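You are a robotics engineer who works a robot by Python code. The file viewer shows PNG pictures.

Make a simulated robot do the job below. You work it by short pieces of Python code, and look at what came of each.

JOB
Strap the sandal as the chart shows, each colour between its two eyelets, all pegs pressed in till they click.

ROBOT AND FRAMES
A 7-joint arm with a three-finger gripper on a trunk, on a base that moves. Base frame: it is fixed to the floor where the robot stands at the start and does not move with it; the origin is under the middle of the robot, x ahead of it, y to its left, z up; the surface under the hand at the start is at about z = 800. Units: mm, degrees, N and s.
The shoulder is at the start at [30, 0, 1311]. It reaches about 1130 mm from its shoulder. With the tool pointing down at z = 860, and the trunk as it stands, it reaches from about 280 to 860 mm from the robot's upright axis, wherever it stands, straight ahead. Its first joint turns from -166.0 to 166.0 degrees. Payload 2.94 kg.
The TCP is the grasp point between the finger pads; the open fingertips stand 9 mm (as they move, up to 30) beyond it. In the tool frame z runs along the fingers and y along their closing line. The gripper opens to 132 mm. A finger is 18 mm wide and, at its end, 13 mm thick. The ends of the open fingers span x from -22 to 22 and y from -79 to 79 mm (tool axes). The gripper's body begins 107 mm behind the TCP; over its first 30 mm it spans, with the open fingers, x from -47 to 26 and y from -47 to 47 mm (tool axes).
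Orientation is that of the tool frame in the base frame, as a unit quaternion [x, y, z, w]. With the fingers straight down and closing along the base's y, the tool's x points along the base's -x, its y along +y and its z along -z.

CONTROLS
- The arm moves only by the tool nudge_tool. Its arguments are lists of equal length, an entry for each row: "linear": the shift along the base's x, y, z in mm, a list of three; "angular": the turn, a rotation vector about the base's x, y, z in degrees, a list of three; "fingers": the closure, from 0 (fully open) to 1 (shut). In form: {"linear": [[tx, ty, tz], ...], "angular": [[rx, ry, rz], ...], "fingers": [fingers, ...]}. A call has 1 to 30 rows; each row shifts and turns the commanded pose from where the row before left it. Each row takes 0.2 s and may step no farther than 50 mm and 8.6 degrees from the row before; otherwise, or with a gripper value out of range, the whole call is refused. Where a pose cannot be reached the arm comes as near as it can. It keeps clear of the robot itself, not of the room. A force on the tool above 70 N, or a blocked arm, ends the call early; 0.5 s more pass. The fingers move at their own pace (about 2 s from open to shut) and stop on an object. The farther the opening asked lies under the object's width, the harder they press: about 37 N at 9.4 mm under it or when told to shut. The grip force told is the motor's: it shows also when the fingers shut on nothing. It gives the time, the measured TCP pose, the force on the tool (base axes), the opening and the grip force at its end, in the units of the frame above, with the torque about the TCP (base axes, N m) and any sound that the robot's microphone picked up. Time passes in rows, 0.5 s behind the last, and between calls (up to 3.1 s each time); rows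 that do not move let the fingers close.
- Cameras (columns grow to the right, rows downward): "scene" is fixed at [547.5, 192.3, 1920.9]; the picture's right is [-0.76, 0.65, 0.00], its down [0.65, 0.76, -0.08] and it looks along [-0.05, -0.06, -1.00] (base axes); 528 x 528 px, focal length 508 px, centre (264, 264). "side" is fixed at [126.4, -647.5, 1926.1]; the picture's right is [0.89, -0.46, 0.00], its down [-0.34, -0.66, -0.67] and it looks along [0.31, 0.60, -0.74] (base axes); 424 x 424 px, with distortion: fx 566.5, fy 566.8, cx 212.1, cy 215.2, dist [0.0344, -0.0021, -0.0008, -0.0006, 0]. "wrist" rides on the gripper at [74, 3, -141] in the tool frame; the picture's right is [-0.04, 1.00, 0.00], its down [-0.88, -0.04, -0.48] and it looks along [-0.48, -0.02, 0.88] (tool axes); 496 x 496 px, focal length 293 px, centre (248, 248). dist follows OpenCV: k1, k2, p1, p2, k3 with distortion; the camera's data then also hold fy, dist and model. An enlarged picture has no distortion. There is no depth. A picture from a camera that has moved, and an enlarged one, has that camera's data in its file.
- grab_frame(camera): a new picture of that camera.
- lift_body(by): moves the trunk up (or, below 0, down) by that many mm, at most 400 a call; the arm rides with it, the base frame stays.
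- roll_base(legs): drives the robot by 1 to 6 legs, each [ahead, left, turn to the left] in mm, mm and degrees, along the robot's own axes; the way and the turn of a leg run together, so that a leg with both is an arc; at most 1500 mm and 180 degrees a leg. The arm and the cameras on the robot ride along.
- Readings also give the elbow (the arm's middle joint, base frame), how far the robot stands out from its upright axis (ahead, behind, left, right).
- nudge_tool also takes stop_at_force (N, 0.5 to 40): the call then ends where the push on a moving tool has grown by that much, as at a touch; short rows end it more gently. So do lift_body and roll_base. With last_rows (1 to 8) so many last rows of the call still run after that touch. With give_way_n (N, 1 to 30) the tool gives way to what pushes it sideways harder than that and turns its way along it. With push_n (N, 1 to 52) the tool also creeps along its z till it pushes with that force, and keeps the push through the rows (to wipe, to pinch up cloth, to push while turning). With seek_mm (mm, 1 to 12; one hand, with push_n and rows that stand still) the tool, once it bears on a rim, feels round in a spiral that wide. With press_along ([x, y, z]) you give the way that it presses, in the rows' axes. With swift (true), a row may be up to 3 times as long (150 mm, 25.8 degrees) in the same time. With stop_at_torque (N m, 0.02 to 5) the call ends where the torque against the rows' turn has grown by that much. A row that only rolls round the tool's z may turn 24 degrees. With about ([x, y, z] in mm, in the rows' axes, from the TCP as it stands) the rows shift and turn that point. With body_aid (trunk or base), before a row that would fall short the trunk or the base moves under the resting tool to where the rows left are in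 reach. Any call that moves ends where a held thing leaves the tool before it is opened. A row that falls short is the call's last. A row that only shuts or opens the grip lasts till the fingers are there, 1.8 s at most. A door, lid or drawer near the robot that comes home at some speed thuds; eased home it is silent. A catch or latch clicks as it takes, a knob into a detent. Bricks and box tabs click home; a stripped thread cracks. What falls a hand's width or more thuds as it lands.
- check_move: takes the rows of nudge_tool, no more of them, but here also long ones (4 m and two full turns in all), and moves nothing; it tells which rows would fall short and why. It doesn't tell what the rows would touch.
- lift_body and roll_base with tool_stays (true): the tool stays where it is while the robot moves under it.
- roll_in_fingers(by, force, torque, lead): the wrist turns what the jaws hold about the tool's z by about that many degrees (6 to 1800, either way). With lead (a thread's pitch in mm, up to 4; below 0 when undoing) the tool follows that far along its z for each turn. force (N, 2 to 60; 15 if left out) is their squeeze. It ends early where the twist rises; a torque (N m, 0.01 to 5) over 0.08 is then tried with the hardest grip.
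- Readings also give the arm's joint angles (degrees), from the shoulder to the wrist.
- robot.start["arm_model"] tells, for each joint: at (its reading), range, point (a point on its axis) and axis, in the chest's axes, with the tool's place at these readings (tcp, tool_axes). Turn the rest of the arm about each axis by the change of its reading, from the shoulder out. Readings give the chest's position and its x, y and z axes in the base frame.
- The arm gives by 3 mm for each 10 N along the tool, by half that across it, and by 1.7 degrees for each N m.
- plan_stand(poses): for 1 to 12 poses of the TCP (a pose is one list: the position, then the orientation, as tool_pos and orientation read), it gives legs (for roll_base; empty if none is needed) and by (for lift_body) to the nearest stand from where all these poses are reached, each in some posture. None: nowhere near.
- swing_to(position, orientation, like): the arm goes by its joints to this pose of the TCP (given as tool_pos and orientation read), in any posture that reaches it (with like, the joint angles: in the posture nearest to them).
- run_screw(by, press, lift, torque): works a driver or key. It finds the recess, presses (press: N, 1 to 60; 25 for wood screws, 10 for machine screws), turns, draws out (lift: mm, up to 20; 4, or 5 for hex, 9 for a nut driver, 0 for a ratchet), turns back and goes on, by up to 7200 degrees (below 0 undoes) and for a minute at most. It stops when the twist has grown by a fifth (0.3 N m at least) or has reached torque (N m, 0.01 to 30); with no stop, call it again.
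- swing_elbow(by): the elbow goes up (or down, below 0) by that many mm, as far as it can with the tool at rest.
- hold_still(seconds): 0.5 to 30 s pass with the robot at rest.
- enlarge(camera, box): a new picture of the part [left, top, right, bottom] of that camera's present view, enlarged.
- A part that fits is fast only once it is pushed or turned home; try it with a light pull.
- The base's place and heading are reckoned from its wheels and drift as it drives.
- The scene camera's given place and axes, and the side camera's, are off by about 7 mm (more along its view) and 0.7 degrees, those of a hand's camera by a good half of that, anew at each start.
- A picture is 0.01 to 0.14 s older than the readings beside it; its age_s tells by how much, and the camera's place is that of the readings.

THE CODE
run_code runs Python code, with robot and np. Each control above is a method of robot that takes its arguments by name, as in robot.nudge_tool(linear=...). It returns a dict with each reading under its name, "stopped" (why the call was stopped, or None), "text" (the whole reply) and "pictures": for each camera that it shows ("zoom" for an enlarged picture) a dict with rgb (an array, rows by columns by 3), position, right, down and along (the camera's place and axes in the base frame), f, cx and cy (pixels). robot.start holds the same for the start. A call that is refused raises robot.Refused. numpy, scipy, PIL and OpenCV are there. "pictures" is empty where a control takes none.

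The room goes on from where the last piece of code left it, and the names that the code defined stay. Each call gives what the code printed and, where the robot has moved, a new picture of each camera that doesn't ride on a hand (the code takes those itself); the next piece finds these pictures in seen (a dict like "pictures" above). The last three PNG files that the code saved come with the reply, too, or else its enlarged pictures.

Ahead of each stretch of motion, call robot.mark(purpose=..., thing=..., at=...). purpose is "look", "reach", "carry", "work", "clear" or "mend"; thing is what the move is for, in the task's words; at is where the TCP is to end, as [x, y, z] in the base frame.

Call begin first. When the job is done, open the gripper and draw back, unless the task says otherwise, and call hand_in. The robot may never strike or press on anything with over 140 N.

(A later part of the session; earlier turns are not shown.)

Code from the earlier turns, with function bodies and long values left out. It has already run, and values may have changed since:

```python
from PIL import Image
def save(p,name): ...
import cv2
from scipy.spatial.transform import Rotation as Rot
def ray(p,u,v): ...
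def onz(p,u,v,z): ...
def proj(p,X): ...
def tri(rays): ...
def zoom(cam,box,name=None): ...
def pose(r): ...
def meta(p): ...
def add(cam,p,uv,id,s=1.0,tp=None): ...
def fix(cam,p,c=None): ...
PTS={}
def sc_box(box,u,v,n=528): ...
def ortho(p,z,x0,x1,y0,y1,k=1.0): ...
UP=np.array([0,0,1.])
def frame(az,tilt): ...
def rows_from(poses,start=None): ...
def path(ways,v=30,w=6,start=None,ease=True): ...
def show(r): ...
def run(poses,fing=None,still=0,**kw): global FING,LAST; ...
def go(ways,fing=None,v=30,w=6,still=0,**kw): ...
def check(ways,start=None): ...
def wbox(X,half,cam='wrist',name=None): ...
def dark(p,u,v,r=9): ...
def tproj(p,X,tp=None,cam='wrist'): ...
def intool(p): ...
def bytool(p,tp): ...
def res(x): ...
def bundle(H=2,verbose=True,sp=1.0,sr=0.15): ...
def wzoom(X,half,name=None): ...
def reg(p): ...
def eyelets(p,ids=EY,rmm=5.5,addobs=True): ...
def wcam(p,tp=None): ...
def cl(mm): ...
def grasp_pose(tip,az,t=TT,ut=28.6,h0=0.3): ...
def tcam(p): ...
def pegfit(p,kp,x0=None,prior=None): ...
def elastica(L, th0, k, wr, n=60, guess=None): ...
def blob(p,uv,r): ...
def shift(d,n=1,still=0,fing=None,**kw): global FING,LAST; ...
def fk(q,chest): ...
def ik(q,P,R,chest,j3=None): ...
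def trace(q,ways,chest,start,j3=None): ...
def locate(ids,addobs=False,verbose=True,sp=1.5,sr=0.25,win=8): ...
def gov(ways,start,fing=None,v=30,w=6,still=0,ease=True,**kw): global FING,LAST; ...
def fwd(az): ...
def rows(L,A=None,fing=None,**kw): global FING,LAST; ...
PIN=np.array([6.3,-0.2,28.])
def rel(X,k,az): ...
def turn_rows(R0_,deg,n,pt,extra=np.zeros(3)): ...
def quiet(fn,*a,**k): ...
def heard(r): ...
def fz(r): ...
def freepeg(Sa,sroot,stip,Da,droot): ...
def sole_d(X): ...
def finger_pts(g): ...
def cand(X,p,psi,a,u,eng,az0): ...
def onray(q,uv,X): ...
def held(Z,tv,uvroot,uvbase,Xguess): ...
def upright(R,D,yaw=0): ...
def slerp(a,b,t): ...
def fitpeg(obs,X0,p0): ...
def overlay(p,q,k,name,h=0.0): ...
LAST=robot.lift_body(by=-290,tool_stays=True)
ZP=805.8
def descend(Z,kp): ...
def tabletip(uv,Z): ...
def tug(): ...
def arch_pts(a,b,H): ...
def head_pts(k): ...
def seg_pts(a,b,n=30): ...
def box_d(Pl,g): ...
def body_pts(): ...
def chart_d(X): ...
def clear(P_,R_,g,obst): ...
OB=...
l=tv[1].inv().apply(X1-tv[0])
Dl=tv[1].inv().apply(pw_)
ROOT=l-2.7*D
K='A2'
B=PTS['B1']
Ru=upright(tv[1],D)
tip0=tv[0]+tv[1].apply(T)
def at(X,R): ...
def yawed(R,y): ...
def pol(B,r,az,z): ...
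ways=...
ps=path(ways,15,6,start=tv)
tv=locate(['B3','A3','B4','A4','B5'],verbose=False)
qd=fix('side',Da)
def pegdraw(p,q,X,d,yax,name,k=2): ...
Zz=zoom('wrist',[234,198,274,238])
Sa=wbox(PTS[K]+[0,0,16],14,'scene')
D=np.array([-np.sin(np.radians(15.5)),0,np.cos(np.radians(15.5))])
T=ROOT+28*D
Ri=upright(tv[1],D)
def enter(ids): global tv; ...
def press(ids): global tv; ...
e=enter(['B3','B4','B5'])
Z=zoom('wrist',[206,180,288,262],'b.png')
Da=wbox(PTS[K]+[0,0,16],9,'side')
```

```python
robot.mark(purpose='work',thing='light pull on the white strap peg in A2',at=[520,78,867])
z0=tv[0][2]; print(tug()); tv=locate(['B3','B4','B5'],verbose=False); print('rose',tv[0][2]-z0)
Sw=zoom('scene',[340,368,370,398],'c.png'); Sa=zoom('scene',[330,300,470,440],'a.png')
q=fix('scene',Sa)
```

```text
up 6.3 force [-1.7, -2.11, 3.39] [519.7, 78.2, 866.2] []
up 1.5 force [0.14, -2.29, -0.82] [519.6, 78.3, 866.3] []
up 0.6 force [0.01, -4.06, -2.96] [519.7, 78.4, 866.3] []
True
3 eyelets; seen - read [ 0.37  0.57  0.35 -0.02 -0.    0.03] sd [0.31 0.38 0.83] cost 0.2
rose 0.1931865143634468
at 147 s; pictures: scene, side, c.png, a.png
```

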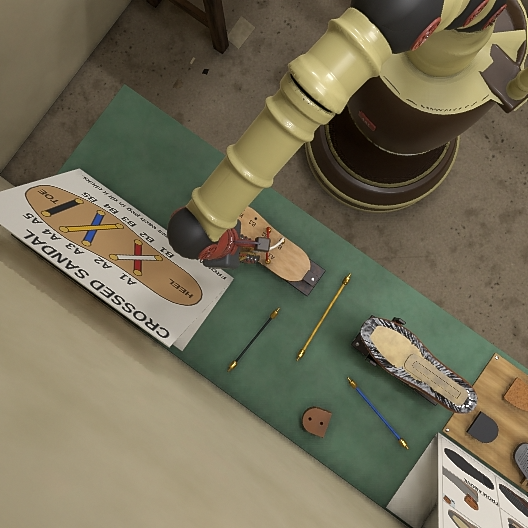

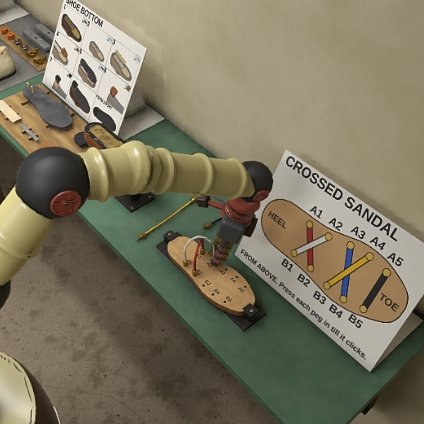

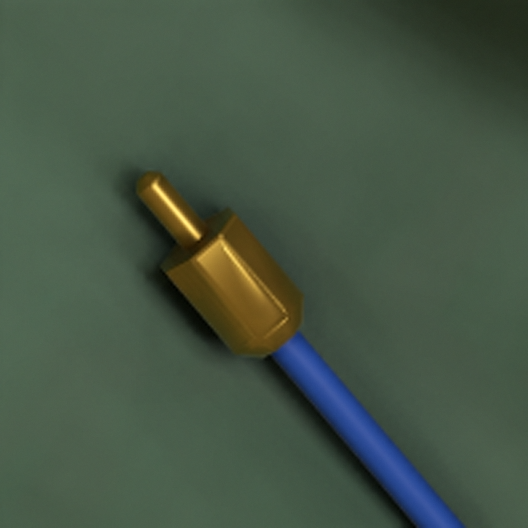

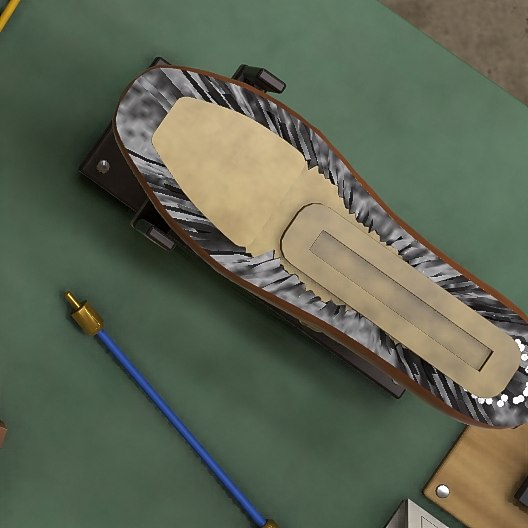

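```python
for uv in ((115,130),(140,190),(180,240),(250,290),(330,335)): print('rim',onz(q,*uv,942))
print('jaw',onz(q,140,232,922),onz(q,165,250,922))
q=fix('scene',Sw); tipB=onz(q,141,174,ZP); rootB=onz(q,282,343,ZP); d=tipB-rootB; azB=np.degrees(np.arctan2(d[1],d[0])); print(tipB,np.linalg.norm(d),azB)
gB,Rb=grasp_pose(tipB,azB); print(gB)
p0,r0=tv
OB['white']=(arch_pts('A2','B1',86),2.5); OB['whiteheads']=(np.r_[head_pts('A2'),head_pts('B1')],6.5)
ways=[(p0+r0.apply([-8,-1.5,-38]),r0),(p0+r0.apply([-22,0,-50])+[0,0,50],yawed(r0,8)),([545,250,975],frame(-150,8)),(gB+[12,-45,110],frame(azB-8,8)),(gB+[0,0,16],Rb)]
ps=path(ways,32,7,start=tv); print(len(ps),[min(clear(P_,R_,24,{k:v for k,v in OB.items() if k!='white'}).items(),key=lambda t:t[1]) for P_,R_ in ps[:14]])
check(ways+[(gB,Rb)],tv)
```

```text
rim [461.56 347.93 942.  ]
rim [471.72 378.26 942.  ]
rim [472.93 409.6  942.  ]
rim [462.85 450.46 942.  ]
rim [447.45 492.54 942.  ]
jaw [484.02 398.08 922.  ] [480.37 413.07 922.  ]
[530.2  420.85 805.8 ] 28.895347833943653 -90.79023909181825
[530.65 453.48 832.47]
29 [('whiteheads', 8.7), ('whiteheads', 21.4), ('red', 34.9), ('red', 40.9), ('red', 53.1), ('red', 52.6), ('red', 48.9), ('red', 49.2), ('red', 48.9), ('red', 50.6), ('red', 57.1), ('red', 67.8), ('red', 81.6), ('red', 97.6)]
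every row is in reach
at 147 s; pictures: scene, side
```

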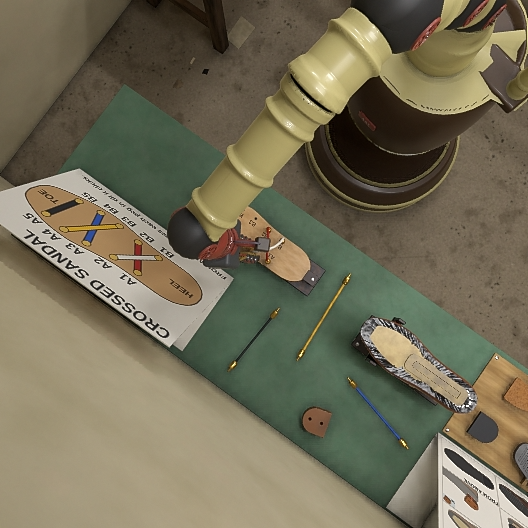

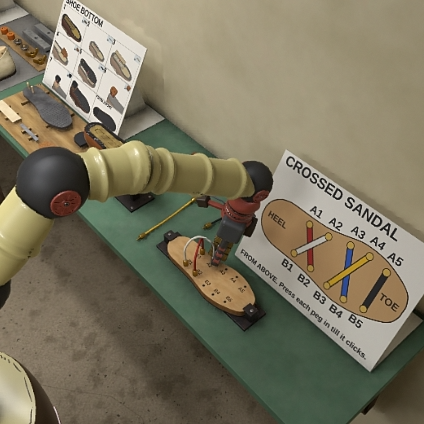

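```python
robot.mark(purpose='clear',thing='white strap peg in A2',at=[float(v) for v in ways[1][0]])
rows([[0,0,-0.6]],fing=cl(24))
if LAST['opening']<21: rows([[0,0,0]])
robot.mark(purpose='reach',thing='blue strap peg',at=[float(v) for v in gB])
gov(ways,tv,v=32,w=7,still=1)
Z=zoom('wrist',[206,160,288,242],'a.png'); print(proj(wcam(Z),[tipB,rootB]))
Da=wbox(PTS['A2']+[-25,0,35],32,'side','b.png'); Sa=wbox(PTS['A2']+[-25,10,35],32,'scene','c.png')
```

```text
{'t': 148.8, 'stopped': None, 'tool_pos': [520.0, 80.8, 866.0], 'wrist_force': [0.6, -0.1, 0.1], 'moment': [0.0, 0.02, -0.01], 'opening': 23.9, 'gripper_force': 0.1, 'joint angles': [-2.9, 39.0, -1.5, 83.8, 11.7, 69.6, 41.2]}
   >> ["joints allow a turn about the tool's z of: [130.0, -210.0]"]
{'t': 155.0, 'stopped': None, 'tool_pos': [529.4, 454.4, 847.5], 'wrist_force': [-0.4, 0.6, -0.3], 'moment': [-0.01, -0.02, -0.01], 'opening': 23.9, 'gripper_force': 0.1, 'joint angles': [-37.5, 58.8, -3.7, 50.8, -6.8, 78.9, -49.9]}
   >> ["joints allow a turn about the tool's z of: [220.0, -120.0]"]
[[265.52 103.46]
 [279.59 363.89]]
at 155 s; pictures: scene, side, a.png, b.png, c.png
```

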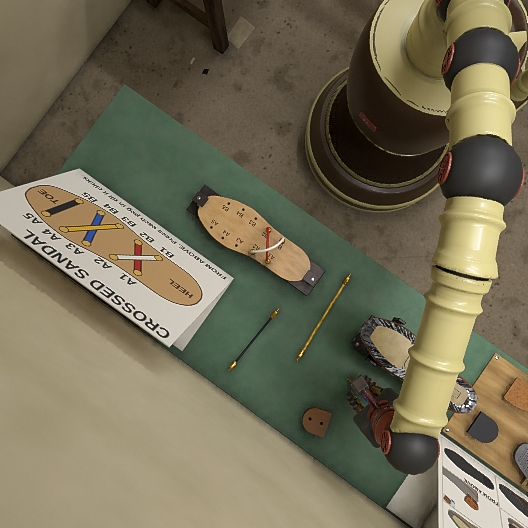

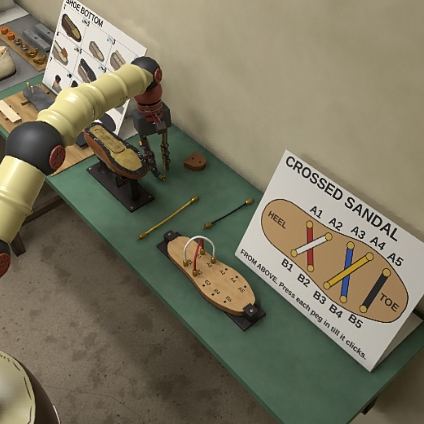

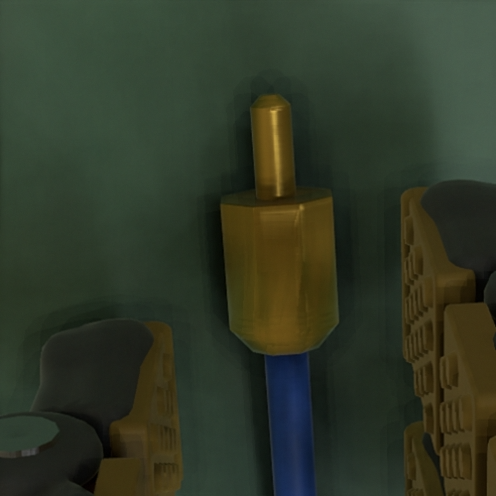

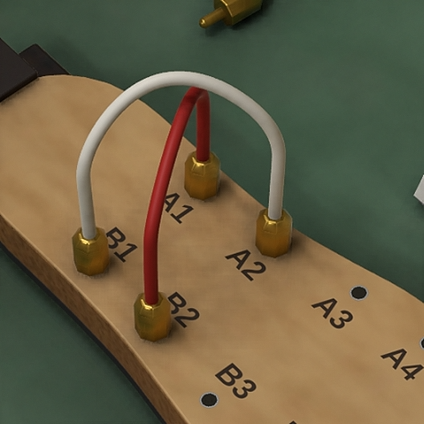

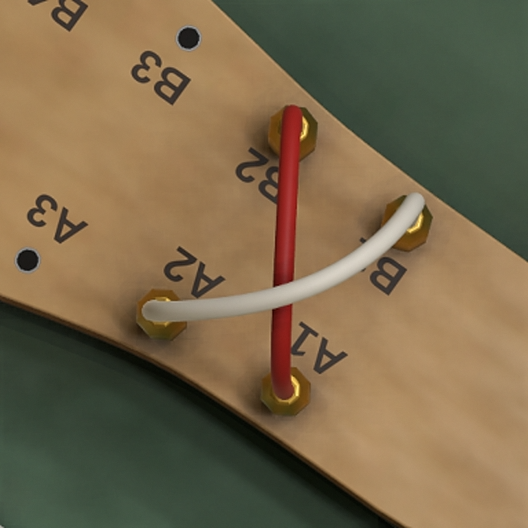

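```python
grasp_pose.__defaults__=(8.0,29.0,0.3)
Z=descend(Z,dict(tip=(270,94.5),fl=(220,206),fr=(333,197),rl=(230,329),rr=(339,321)))
```

```text
tip [529.66 419.94 805.8 ] az -90.2321172163092 width 12.41964686593167 len 25.345352235999243
[  0.39  -1.42 -15.03]
{'t': 158.1, 'stopped': "stopped in row 12: the force on the tool changed by as much as was asked; the commanded pose now lies on the row's line, as far along as the tool got", 'tool_pos': [529.7, 452.9, 831.8], 'wrist_force': [-0.4, 0.1, 0.5], 'moment': [0.03, 0.02, -0.01], 'opening': 23.9, 'gripper_force': 0.0, 'joint angles': [-37.2, 58.7, -2.8, 51.9, -6.2, 76.8, -51.2]}
   >> ["joints allow a turn about the tool's z of: [220.0, -120.0]", "stopped in row 12: the force on the tool changed by as much as was asked; the commanded pose now lies on the row's line, as far along as the tool got"]
at 158 s; pictures: scene, side, a.png
```

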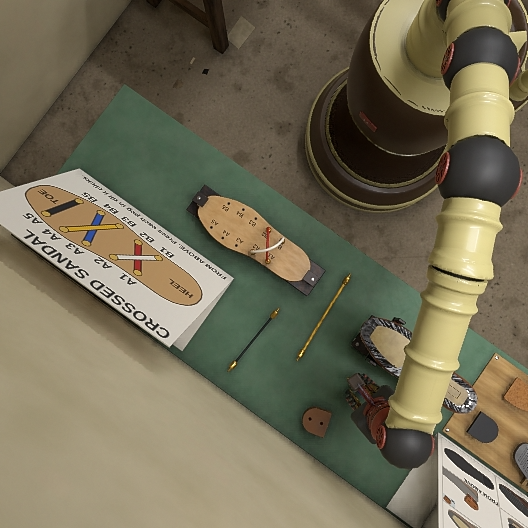

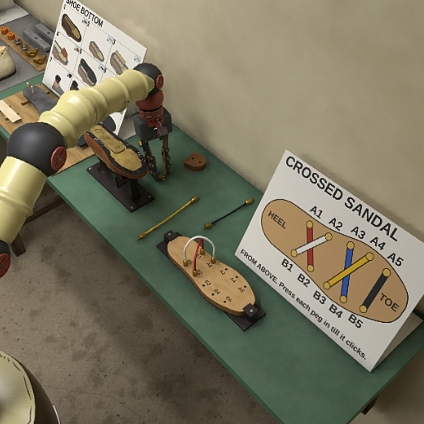

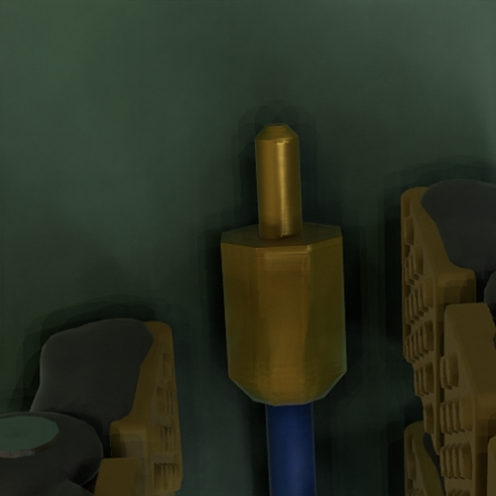

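```python
r0=pose(LAST)[1]; sh=r0.apply([0.8,-0.3,0]); sh[2]=0
rows([sh,[0,0,0],[0,0,0],[0,0,0],[0,0,0]],fing=cl(9))
Z=zoom('wrist',[206,160,288,242],'a.png')
```

```text
{'t': 159.9, 'stopped': None, 'tool_pos': [530.4, 452.7, 832.2], 'wrist_force': [-0.5, -0.3, 1.2], 'moment': [-0.02, 0.0, 0.02], 'opening': 12.7, 'gripper_force': 13.1, 'joint angles': [-37.2, 58.5, -2.7, 52.1, -6.2, 76.7, -51.2]}
   >> ['mean force: [0.13, -0.09, 0.0]', "joints allow a turn about the tool's z of: [220.0, -120.0]"]
at 160 s; pictures: scene, side, a.png
```

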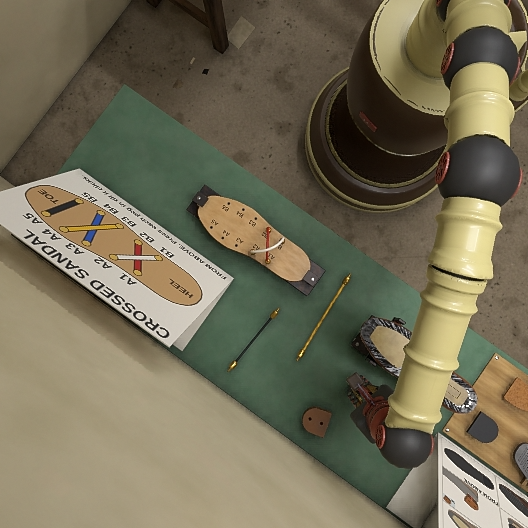

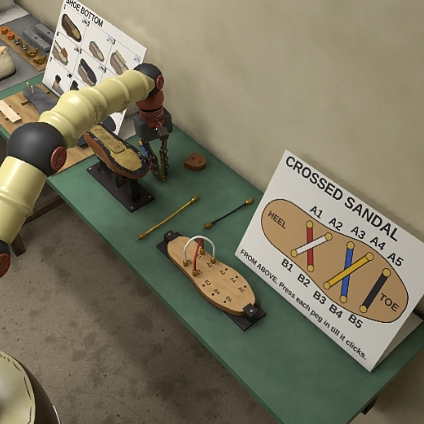

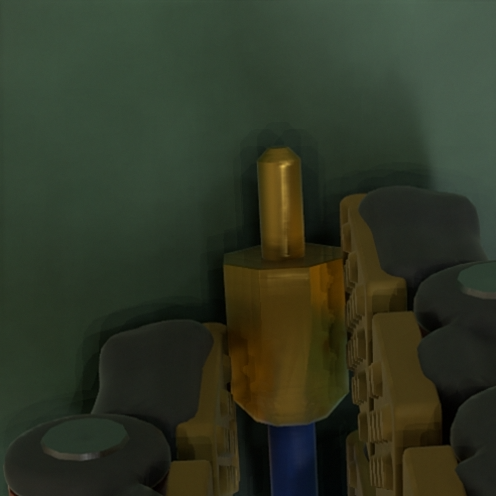

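```python
T=tabletip((279,148),Z); print(T)
D=np.array([np.sin(np.radians(82)),-0.015,np.cos(np.radians(82))]); BALL=T-2.2*D
AZ=-138; K='B4'; Rh=frame(AZ,-47); f=fwd(AZ); lf=np.cross(UP,f)
hov=PTS[K]+[0,0,9]-Rh.apply(BALL); p0,r0=pose(LAST)
ways=[(p0+[3,-4,45],r0),([545,385,975],frame(-92,4)),([535,180,1020],frame(-115,-10)),([490,40,1010],frame(-134,-28)),(hov+[0,0,60],frame(AZ,-44)),(hov,Rh)]
check(ways)
robot.mark(purpose='carry',thing='blue strap peg to eyelet B4',at=[float(v) for v in hov])
ps=path(ways,30,5); print(len(ps))
run(ps[:23]); 
Sa=zoom('scene',[160,170,310,320],'a.png'); Da=zoom('side',[150,170,290,310],'b.png')
```

```text
[26.81 -0.09 30.4 ]
every row is in reach
29
{'t': 165.0, 'stopped': None, 'tool_pos': [476.3, 19.3, 972.7], 'wrist_force': [-0.4, 0.8, -0.4], 'moment': [-0.01, 0.05, 0.0], 'opening': 12.7, 'gripper_force': 12.6, 'joint angles': [10.2, 4.8, 13.7, 107.9, 46.4, 40.7, -87.5]}
   >> ["joints allow a turn about the tool's z of: [260.0, -80.0]"]
at 165 s; pictures: scene, side, a.png, b.png
```

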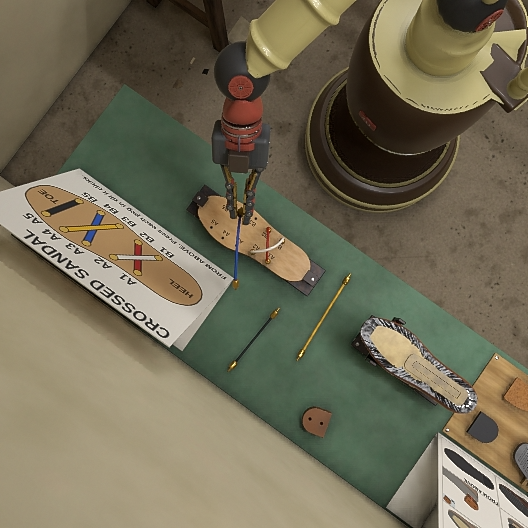

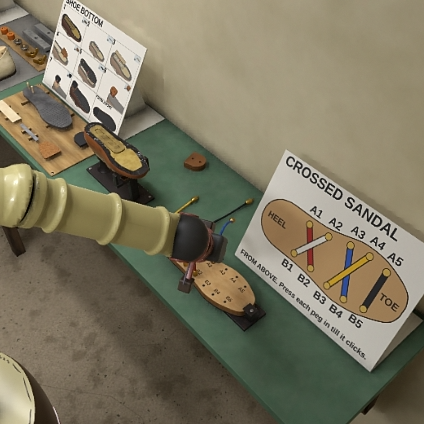

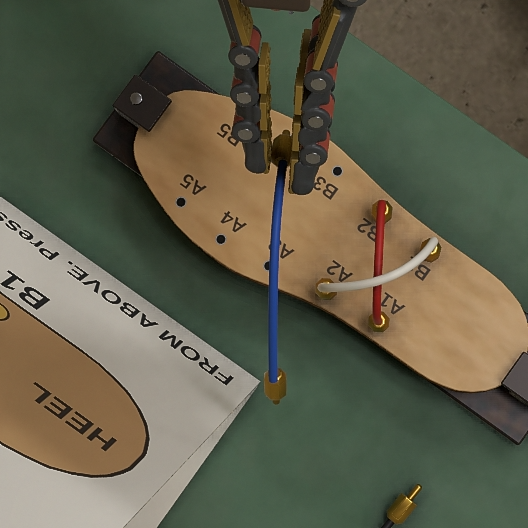

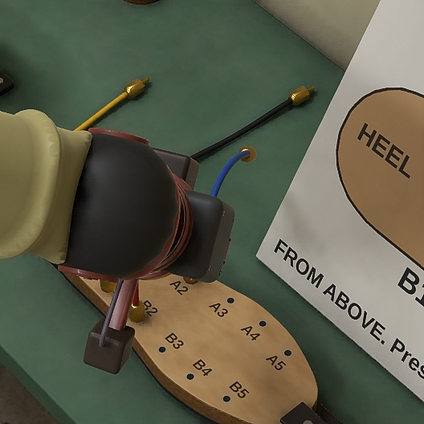

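```python
run(ps[23:],still=2)
tv=locate(['B3','B4','B5','A3','A4','A5'],verbose=False)
print('ball rel',rel(tv[0]+tv[1].apply(BALL),K,AZ), np.degrees((tv[1]*Rh.inv()).as_rotvec()))
Z=zoom('wrist',[206,160,288,242],'b.png'); Sa=wbox(PTS['A3']+[0,0,0],45,'scene','a.png'); Sc=wbox(PTS[K],12,'scene','c.png')
print(proj(fix('scene',Sc),[tv[0]+tv[1].apply(T),PTS[K]]))
```

```text
{'t': 168.9, 'stopped': None, 'tool_pos': [461.9, 3.7, 881.1], 'wrist_force': [-0.3, 0.3, -0.4], 'moment': [-0.03, 0.01, 0.02], 'opening': 12.7, 'gripper_force': 13.2, 'joint angles': [16.4, 5.2, 26.9, 112.1, 82.2, 39.4, -127.8]}
   >> ['mean force: [-0.06, -0.11, -0.48]', "joints allow a turn about the tool's z of: [300.0, -50.0]"]
B5 [-0.97 -9.99] area 0.6 REJECTED
5 eyelets; seen - read [-0.71 -1.1   0.25 -0.33  0.25  0.53] sd [0.4  0.52 0.36] cost 81.4
ball rel [ 0.26 -1.49 11.42] [0.08 0.31 0.49]
[[278.49 236.29]
 [269.56 259.13]]
at 169 s; pictures: scene, side, b.png, a.png, c.png
```

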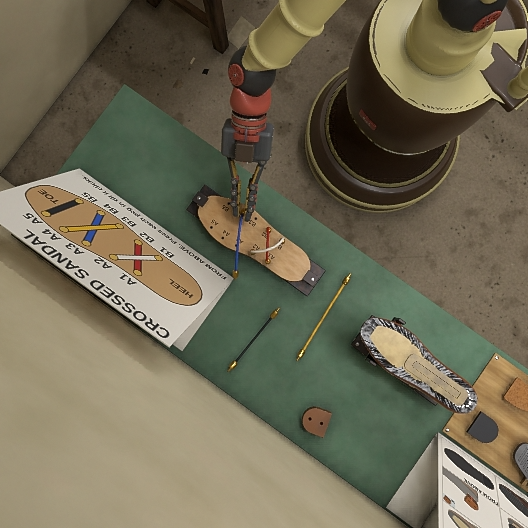

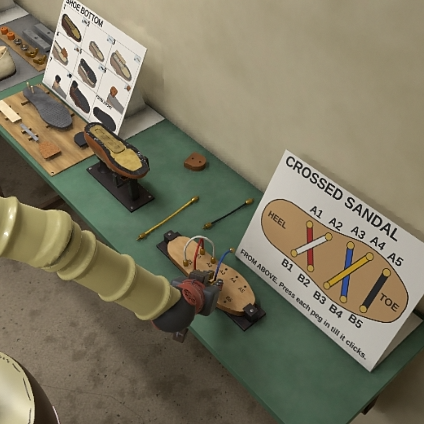

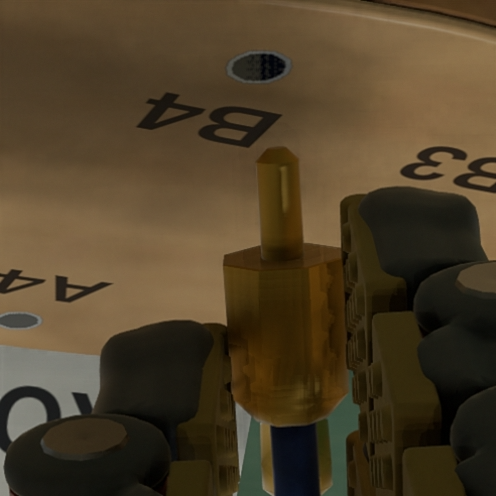

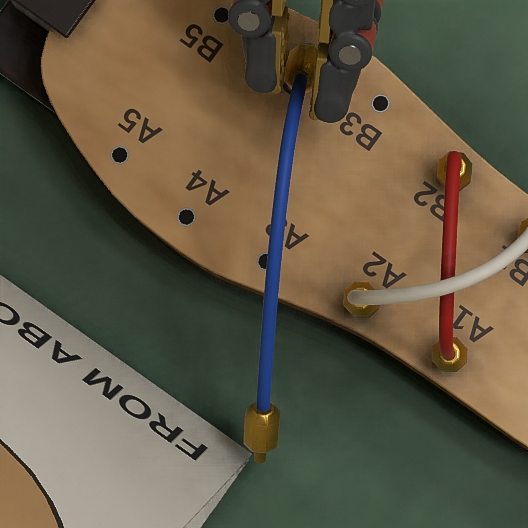

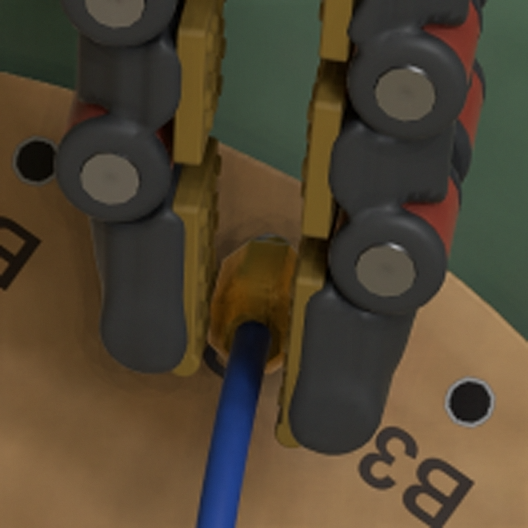

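```python
tv=locate(['B3','B4','A4','A5'])
b=rel(tv[0]+tv[1].apply(BALL),K,AZ); print('ball rel',b); print(proj(fix('scene',Sc),[tv[0]+tv[1].apply(T)]))
X,e=tri([ray(fix('scene',Sc),271,238),ray(wcam(Z,tv),278,147)]); print(rel(X,K,AZ),e,tv[1].inv().apply(X-tv[0]))
```

```text
B3 [1.6  3.15] area 34.3 
B4 [2.61 3.3 ] area 32.6 
A4 [1.61 2.97] area 32.4 
A5 [2.2  3.22] area 32.7 
4 eyelets; seen - read [-0.01 -0.35 -0.24 -0.01  0.06  0.02] sd [0.38 0.45 0.33] cost 0.1
ball rel [-1.   -1.62 10.97]
[[278.44 246.44]]
[ 1.2  -1.    9.55] [np.float64(0.50197164500514), np.float64(0.5019716450051194)] [27.16 -0.68 29.44]
at 169 s; pictures: 568_zoom.png, 569_zoom.png, 570_zoom.png
```

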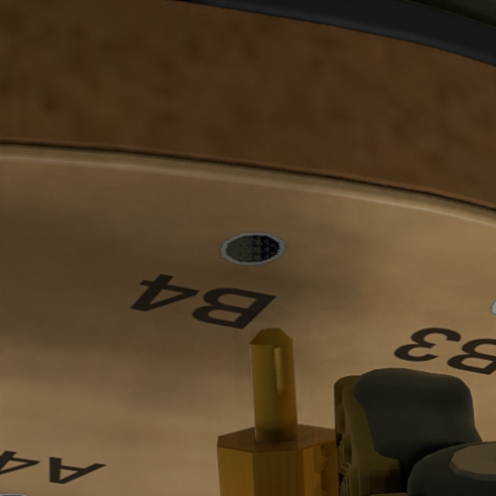

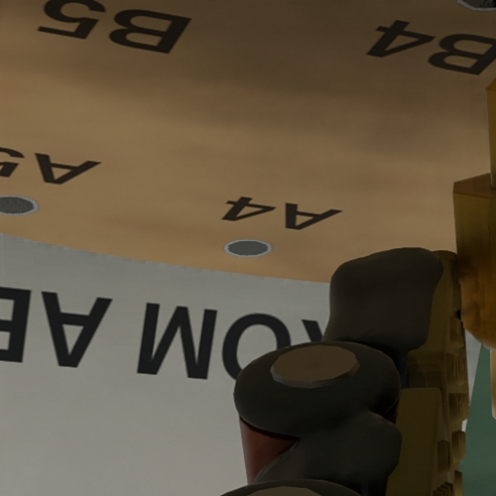

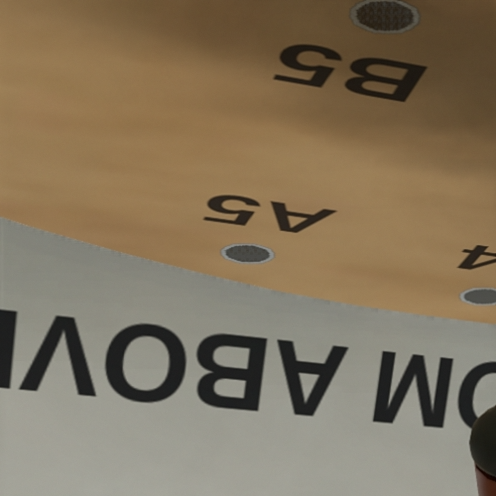

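```python
robot.mark(purpose='work',thing='blue strap peg into eyelet B4',at=[461,2,868])
rows([f*0.15+lf*0.75+[0,0,-3.3]]*2+[[0,0,-0.8]]*7,stop_at_force=2.5)
tv=locate(['B3','A4','A5','B5'],verbose=False)
print('ball rel',rel(tv[0]+tv[1].apply(BALL),K,AZ),'pinch',rel(tv[0]+tv[1].apply(PIN),K,AZ),'finger gap',sole_d(tv[0]+tv[1].apply(finger_pts(12))).min())
Z=zoom('wrist',[206,160,288,242],'b.png'); Sc=wbox(PTS[K],12,'scene','c.png')
```

```text
{'t': 171.8, 'stopped': "stopped in row 9: the force on the tool changed by as much as was asked; the commanded pose now lies on the row's line, as far along as the tool got", 'tool_pos': [462.0, 2.1, 870.8], 'wrist_force': [-1.2, 1.4, -0.2], 'moment': [0.08, -0.02, 0.01], 'opening': 12.7, 'gripper_force': 12.9, 'joint angles': [16.6, 5.9, 28.1, 111.4, 83.4, 39.5, -129.6]}
   >> ["joints allow a turn about the tool's z of: [300.0, -70.0]", "stopped in row 9: the force on the tool changed by as much as was asked; the commanded pose now lies on the row's line, as far along as the tool got"]
B5 not found
3 eyelets; seen - read [ 0.08 -0.49 -0.4  -0.01  0.02 -0.02] sd [0.4  0.51 0.32] cost 0.1
ball rel [-0.02 -0.23  0.52] pinch [-10.93   0.03  15.39] finger gap 2.9139611120856443
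at 172 s; pictures: scene, side, b.png, c.png
```

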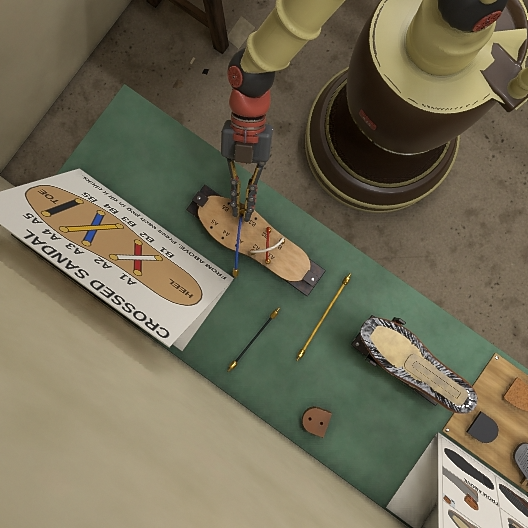

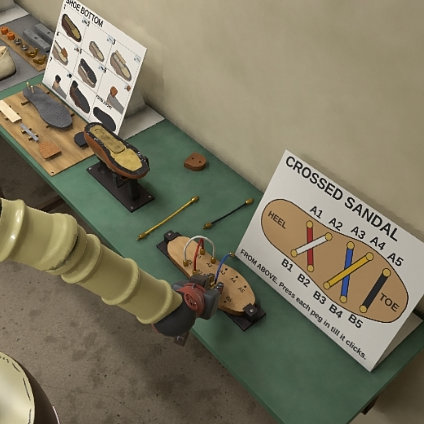

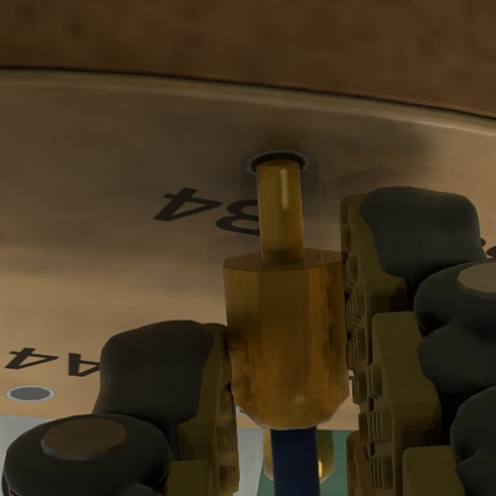

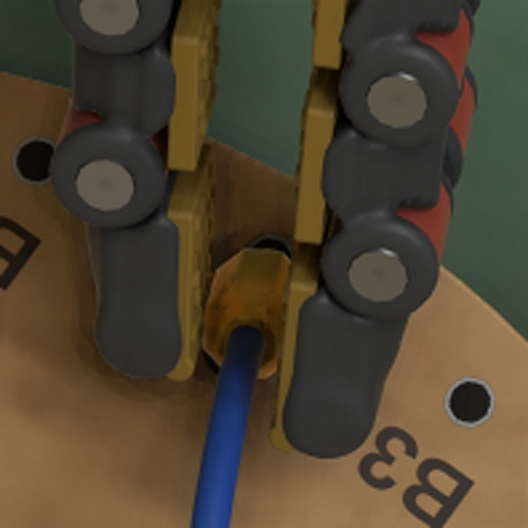

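```python
rows([[0,0,-0.6]]*2+[f*0.95+[0,0,0.3]]*7+[f*1.0]*6+[[0,0,0]],push_n=2.5,press_along=[0,0,-1])
tv=locate(['B3','A4','A5','B5'],verbose=False)
print('pinch',rel(tv[0]+tv[1].apply(PIN),K,AZ),'finger gap',sole_d(tv[0]+tv[1].apply(finger_pts(12))).min())
Z=zoom('wrist',[206,160,288,242],'b.png'); Sc=wbox(PTS[K],12,'scene','c.png')
print(proj(fix('scene',Sc),[PTS[K]+[0,0,23]]))
```

```text
{'t': 175.8, 'stopped': None, 'tool_pos': [453.0, -6.5, 871.4], 'wrist_force': [-0.1, 1.9, 1.5], 'moment': [0.09, 0.02, 0.07], 'opening': 12.7, 'gripper_force': 12.4, 'joint angles': [18.0, 5.0, 28.5, 112.1, 82.9, 40.3, -130.4]}
   >> ["joints allow a turn about the tool's z of: [300.0, -70.0]"]
B3 [4.56 2.28] area 15.3 REJECTED
B5 not found
2 eyelets; seen - read [-0.3  -0.4  -0.23  0.02  0.02 -0.01] sd [1.09 0.68 0.58] cost 0.2
pinch [ 1.73  0.05 16.16] finger gap 4.050170277494973
[[261.11 227.86]]
at 176 s; pictures: scene, side, b.png, c.png
```

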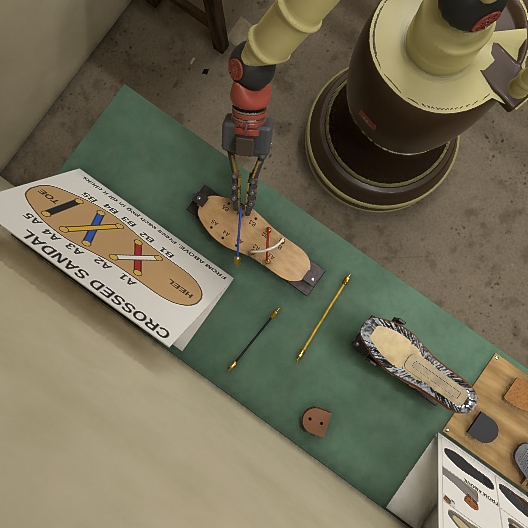

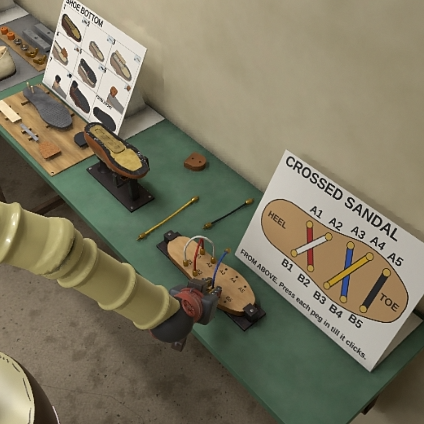

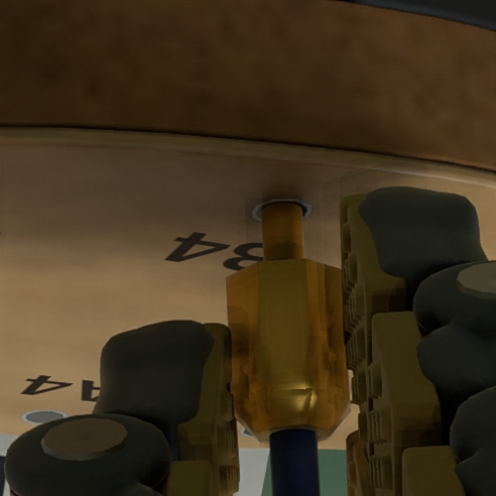

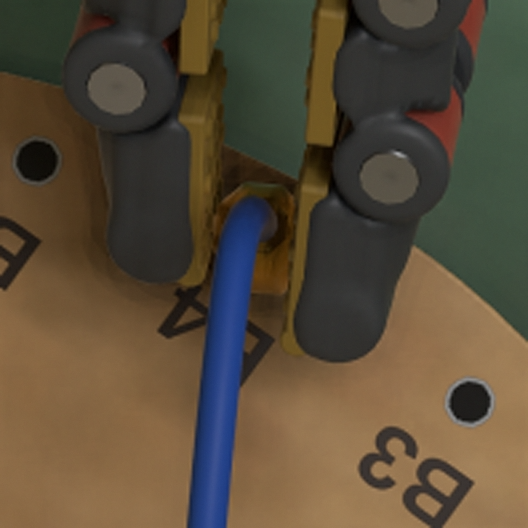

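```python
L,A=turn_rows(tv[1],31,14,PIN,extra=-f*0.2)
rows(L+[[0,0,0]],A+[[0,0,0]],push_n=2.5,press_along=[0,0,-1])
ids=['B3','A4','A5','B5']
tv=locate(ids,verbose=False)
pr_=rel(tv[0]+tv[1].apply(PIN),K,AZ); print('pinch',pr_,'finger gap',sole_d(tv[0]+tv[1].apply(finger_pts(12))).min())
Z=zoom('wrist',[206,170,288,252],'b.png')
if not LAST['stopped'] and abs(pr_[0]-1.5)<1.5 and abs(pr_[1])<1.3 and 11.5<pr_[2]<17:
    rows([[0,0,0]],fing=cl(0))
    rows([[0,0,0]]*9,push_n=18,press_along=[0,0,-1])
    tv=locate(ids,verbose=False)
    print('pinch',rel(tv[0]+tv[1].apply(PIN),K,AZ),'finger gap',sole_d(tv[0]+tv[1].apply(finger_pts(12))).min())
Z=zoom('wrist',[206,170,288,252]); overlay(Z,wcam(Z,tv),K,'c.png')
```

```text
{'t': 179.4, 'stopped': None, 'tool_pos': [464.4, 3.3, 873.4], 'wrist_force': [-1.0, -1.3, 2.3], 'moment': [0.0, 0.01, -0.02], 'opening': 12.7, 'gripper_force': 12.6, 'joint angles': [5.0, 16.2, 9.3, 107.5, 19.9, 37.5, -62.2]}
   >> ["joints allow a turn about the tool's z of: [230.0, -110.0]"]
B3 [16.73 39.14] area 80.6 REJECTED
A4 [ 12.66 -34.28] area 86.5 REJECTED
2 eyelets; seen - read [-0.09 -0.2  -0.77 -0.    0.05  0.09] sd [0.58 0.35 0.87] cost 0.3
pinch [ 0.98  0.4  12.61] finger gap 8.53456373529546
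{'t': 180.2, 'stopped': None, 'tool_pos': [464.3, 3.1, 873.3], 'wrist_force': [-0.7, -0.3, 1.8], 'moment': [0.02, 0.06, -0.01], 'opening': 11.7, 'gripper_force': 35.8, 'joint angles': [5.2, 16.1, 9.5, 107.6, 20.6, 37.4, -62.9]}
   >> ['mean force: [-0.63, -0.09, 2.55]', "joints allow a turn about the tool's z of: [230.0, -110.0]"]
{'t': 182.2, 'stopped': None, 'tool_pos': [464.4, 2.7, 867.1], 'wrist_force': [-7.6, 0.0, 19.9], 'moment': [0.1, 0.13, -0.01], 'opening': 11.7, 'gripper_force': 36.0, 'joint angles': [5.3, 16.7, 9.9, 107.3, 21.2, 36.9, -63.7]}
   >> ['mean force: [-3.97, -0.39, 13.78]', "joints allow a turn about the tool's z of: [230.0, -110.0]", 'heard: snap']
B3 [ 6.37 26.71] area 170.3 REJECTED
A4 [ 36.9  -16.58] area 0.4 REJECTED
2 eyelets; seen - read [-0.3   0.06 -0.19  0.    0.02 -0.06] sd [0.59 0.34 0.84] cost 0.1
pinch [1.11 0.52 6.9 ] finger gap 2.7520851240255992
at 182 s; pictures: scene, side, b.png, c.png
```

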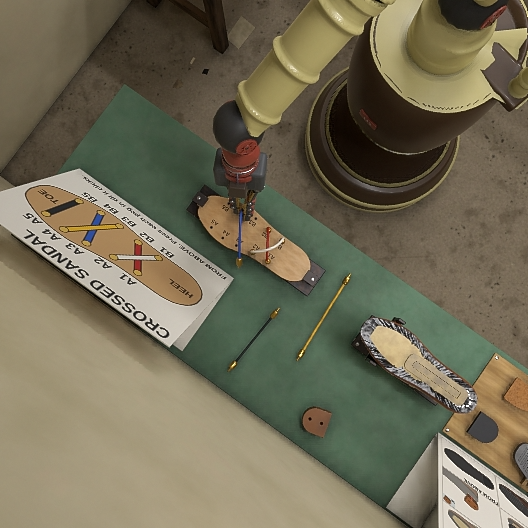

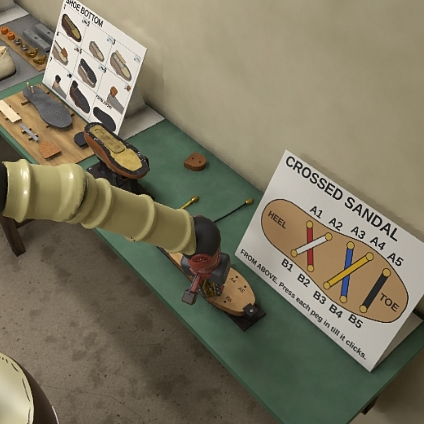

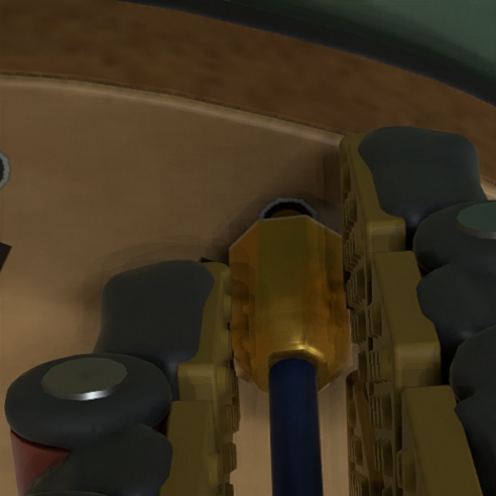

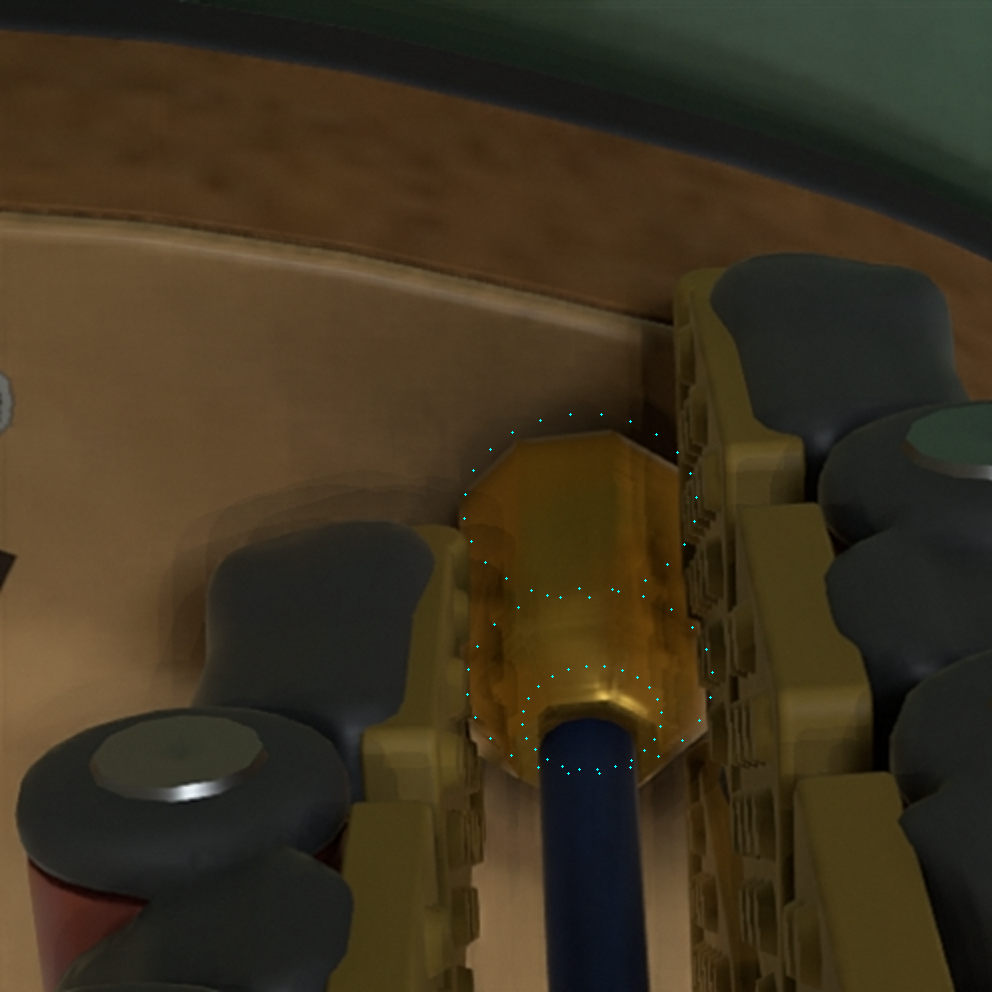

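```python
robot.mark(purpose='work',thing='light pull on the blue strap peg in B4',at=[464,3,868])
z0=tv[0][2]; print(tug()); tv=locate(['A5','B5'],verbose=False); print('rose',tv[0][2]-z0)
Sa=zoom('scene',[226,248,254,276],'a.png'); zoom('wrist',[150,150,350,350],'b.png'); zoom('scene',[190,190,300,300],'c.png');
```

```text
up 7.2 force [-2.21, -2.34, 4.04] [464.4, 2.8, 867.1] []
up 1.6 force [-1.73, -1.75, -0.01] [464.4, 2.8, 867.1] []
up 0.8 force [0.12, -3.25, -2.28] [464.3, 3.0, 867.1] []
True
2 eyelets; seen - read [-0.2   0.17 -0.28  0.    0.02  0.04] sd [0.59 0.34 0.84] cost 0.1
rose -0.08214128375641394
at 185 s; pictures: scene, side, a.png, b.png, c.png
```

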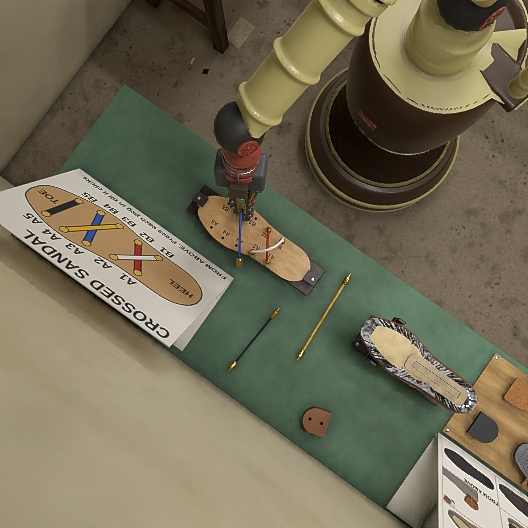

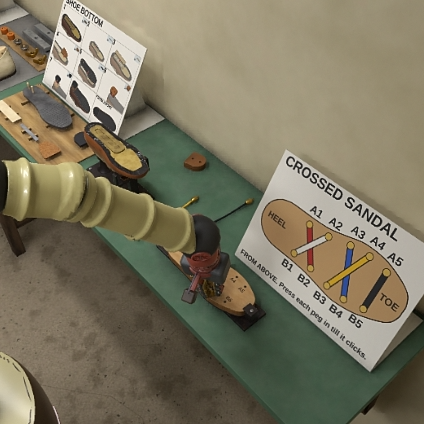

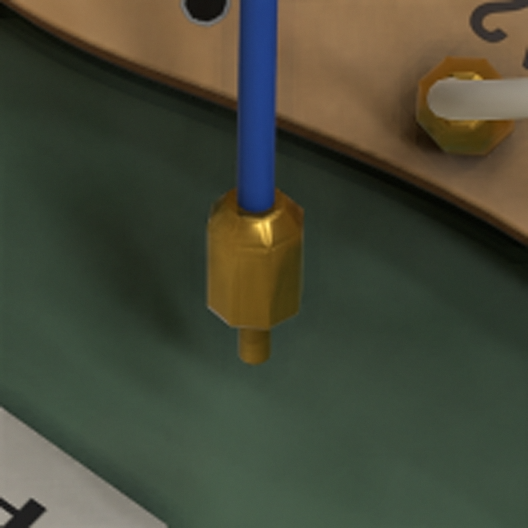

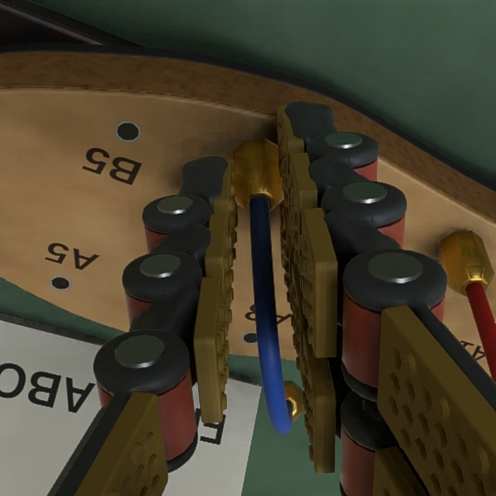

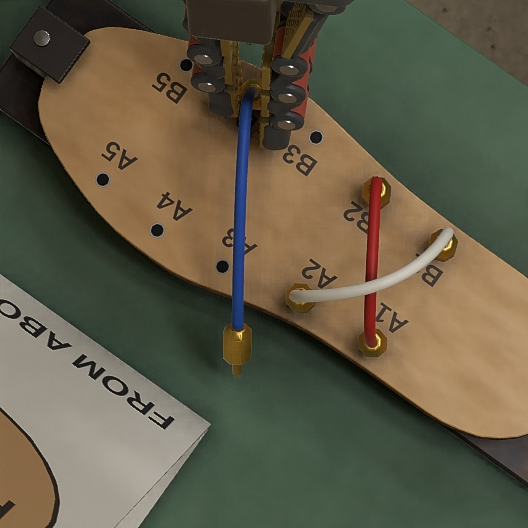

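```python
Zb=zoom('wrist',[246,292,286,332],'b.png')
def freepeg2(Sa,sroot,stip,q2,uv2):
    X,e=tri([ray(fix('scene',Sa),*sroot),ray(q2,*uv2)])
    o,d=ray(fix('scene',Sa),*stip); b=(X-o)@d; h=np.linalg.norm(np.cross(X-o,d)); Y=o+d*(b+np.sqrt(max(27.3**2-h*h,0)))
    p=(Y-X)/np.linalg.norm(Y-X); print('root',X,np.round(e,2),'tip',Y,'az',np.degrees(np.arctan2(p[1],p[0])),'el',np.degrees(np.arcsin(p[2])))
    return X,p
uv=((150+287/2.48-246)*12.4,(150+403/2.48-292)*12.4); print(uv)
Xb,pb=freepeg2(Sa,(257,205),(254,359),wcam(Zb,tv),uv)
pegdraw(Zb,wcam(Zb,tv),Xb,pb,lf,'b.png')
def search(X,p,az0,K,yaws,psis=(-45,0,45),aus=((-13,6),(-13,0),(-18,0),(-22,-6),(0,0),(0,6))):
  for psi in psis:
    for a,u in aus:
        P_,R_=cand(X,p,psi,a,u,6.0,az0); Dl=R_.inv().apply(p); Tl=R_.inv().apply(X+28*p-P_); s=''
        for yaw in yaws:
            Ri=upright(R_,Dl,yaw); c=clear(PTS[K]-11*UP-Ri.apply(Tl),Ri,22,OB); x=Ri.apply([1,0,0]); k=min(c,key=c.get)
            s+=f" | {yaw} az{np.degrees(np.arctan2(x[1],x[0])):.0f} {k} {c[k]}"
        c=clear(P_,R_,20,OB); k=min(c,key=c.get); print(psi,a,u,'tilt',round(np.degrees(np.arccos(-R_.apply([0,0,1])[2]))),k,c[k],s)
search(Xb,pb,-138,'A3',(15,0,-15,-30))
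```

```text
(244.60000000000028, 254.20000000000002)
root [539.81  80.28 840.17] [0.12 0.12] tip [553.38  93.76 820.69] az 44.77715329193752 el -45.52434740666693
-45 -13 6 tilt 36 sole -6.9  | 15 az-77 white -5.3 | 0 az-92 white -10.3 | -15 az-107 white -5.8 | -30 az-122 white 0.3
-45 -13 0 tilt 36 white -10.0  | 15 az-77 white -0.1 | 0 az-92 white -4.7 | -15 az-107 white -5.8 | -30 az-122 white 0.3
-45 -18 0 tilt 33 sole -10.4  | 15 az-77 white -5.2 | 0 az-92 white -10.0 | -15 az-107 white -5.8 | -30 az-122 white 0.3
-45 -22 -6 tilt 31 sole -12.1  | 15 az-77 white -4.2 | 0 az-92 white -8.6 | -15 az-107 white -5.8 | -30 az-122 white 0.3
-45 0 0 tilt 44 sole -10.0  | 15 az-77 sole 8.1 | 0 az-92 whiteheads 4.7 | -15 az-107 whiteheads -0.6 | -30 az-122 white 0.3
-45 0 6 tilt 44 white -11.2  | 15 az-77 whiteheads 2.5 | 0 az-92 whiteheads -1.3 | -15 az-107 whiteheads -3.8 | -30 az-122 white 0.3
0 -13 6 tilt 31 whiteheads -7.3  | 15 az-122 white 0.3 | 0 az-137 white 4.2 | -15 az-152 white 5.6 | -30 az-167 white 4.4
0 -13 0 tilt 31 whiteheads -7.3  | 15 az-122 white 0.3 | 0 az-137 white 4.2 | -15 az-152 white 5.6 | -30 az-167 white 4.4
0 -18 0 tilt 26 sole -6.8  | 15 az-122 white 0.3 | 0 az-137 sole 3.2 | -15 az-152 sole 5.0 | -30 az-167 white 4.4
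0 -22 -6 tilt 22 sole -8.0  | 15 az-122 white 0.3 | 0 az-137 sole 2.1 | -15 az-152 sole 4.4 | -30 az-167 white 4.4
0 0 0 tilt 44 whiteheads -9.2  | 15 az-122 white 0.3 | 0 az-137 white 4.2 | -15 az-152 white 6.4 | -30 az-167 white 4.4
0 0 6 tilt 44 whiteheads -9.2  | 15 az-122 white 0.3 | 0 az-137 white 4.2 | -15 az-152 white 5.6 | -30 az-167 white 4.4
45 -13 6 tilt 37 white 0.6  | 15 az-167 white 4.4 | 0 az178 whiteheads 3.3 | -15 az163 sole 4.7 | -30 az148 sole 4.7
45 -13 0 tilt 37 white -3.6  | 15 az-167 white 4.4 | 0 az178 white 1.1 | -15 az163 whiteheads -0.4 | -30 az148 whiteheads 4.8
45 -18 0 tilt 34 white -1.4  | 15 az-167 white 4.4 | 0 az178 white 2.7 | -15 az163 whiteheads 0.3 | -30 az148 sole 5.3
45 -22 -6 tilt 33 sole -4.0  | 15 az-167 white 4.4 | 0 az178 white 0.7 | -15 az163 whiteheads -0.2 | -30 az148 whiteheads 2.3
45 0 0 tilt 44 white -8.4  | 15 az-167 white 4.4 | 0 az178 white 0.7 | -15 az163 whiteheads -0.8 | -30 az148 whiteheads 4.3
45 0 6 tilt 44 white -5.3  | 15 az-167 white 4.4 | 0 az178 white 1.7 | -15 az163 whiteheads 4.7 | -30 az148 sole 8.1
at 185 s; pictures: b.png
```

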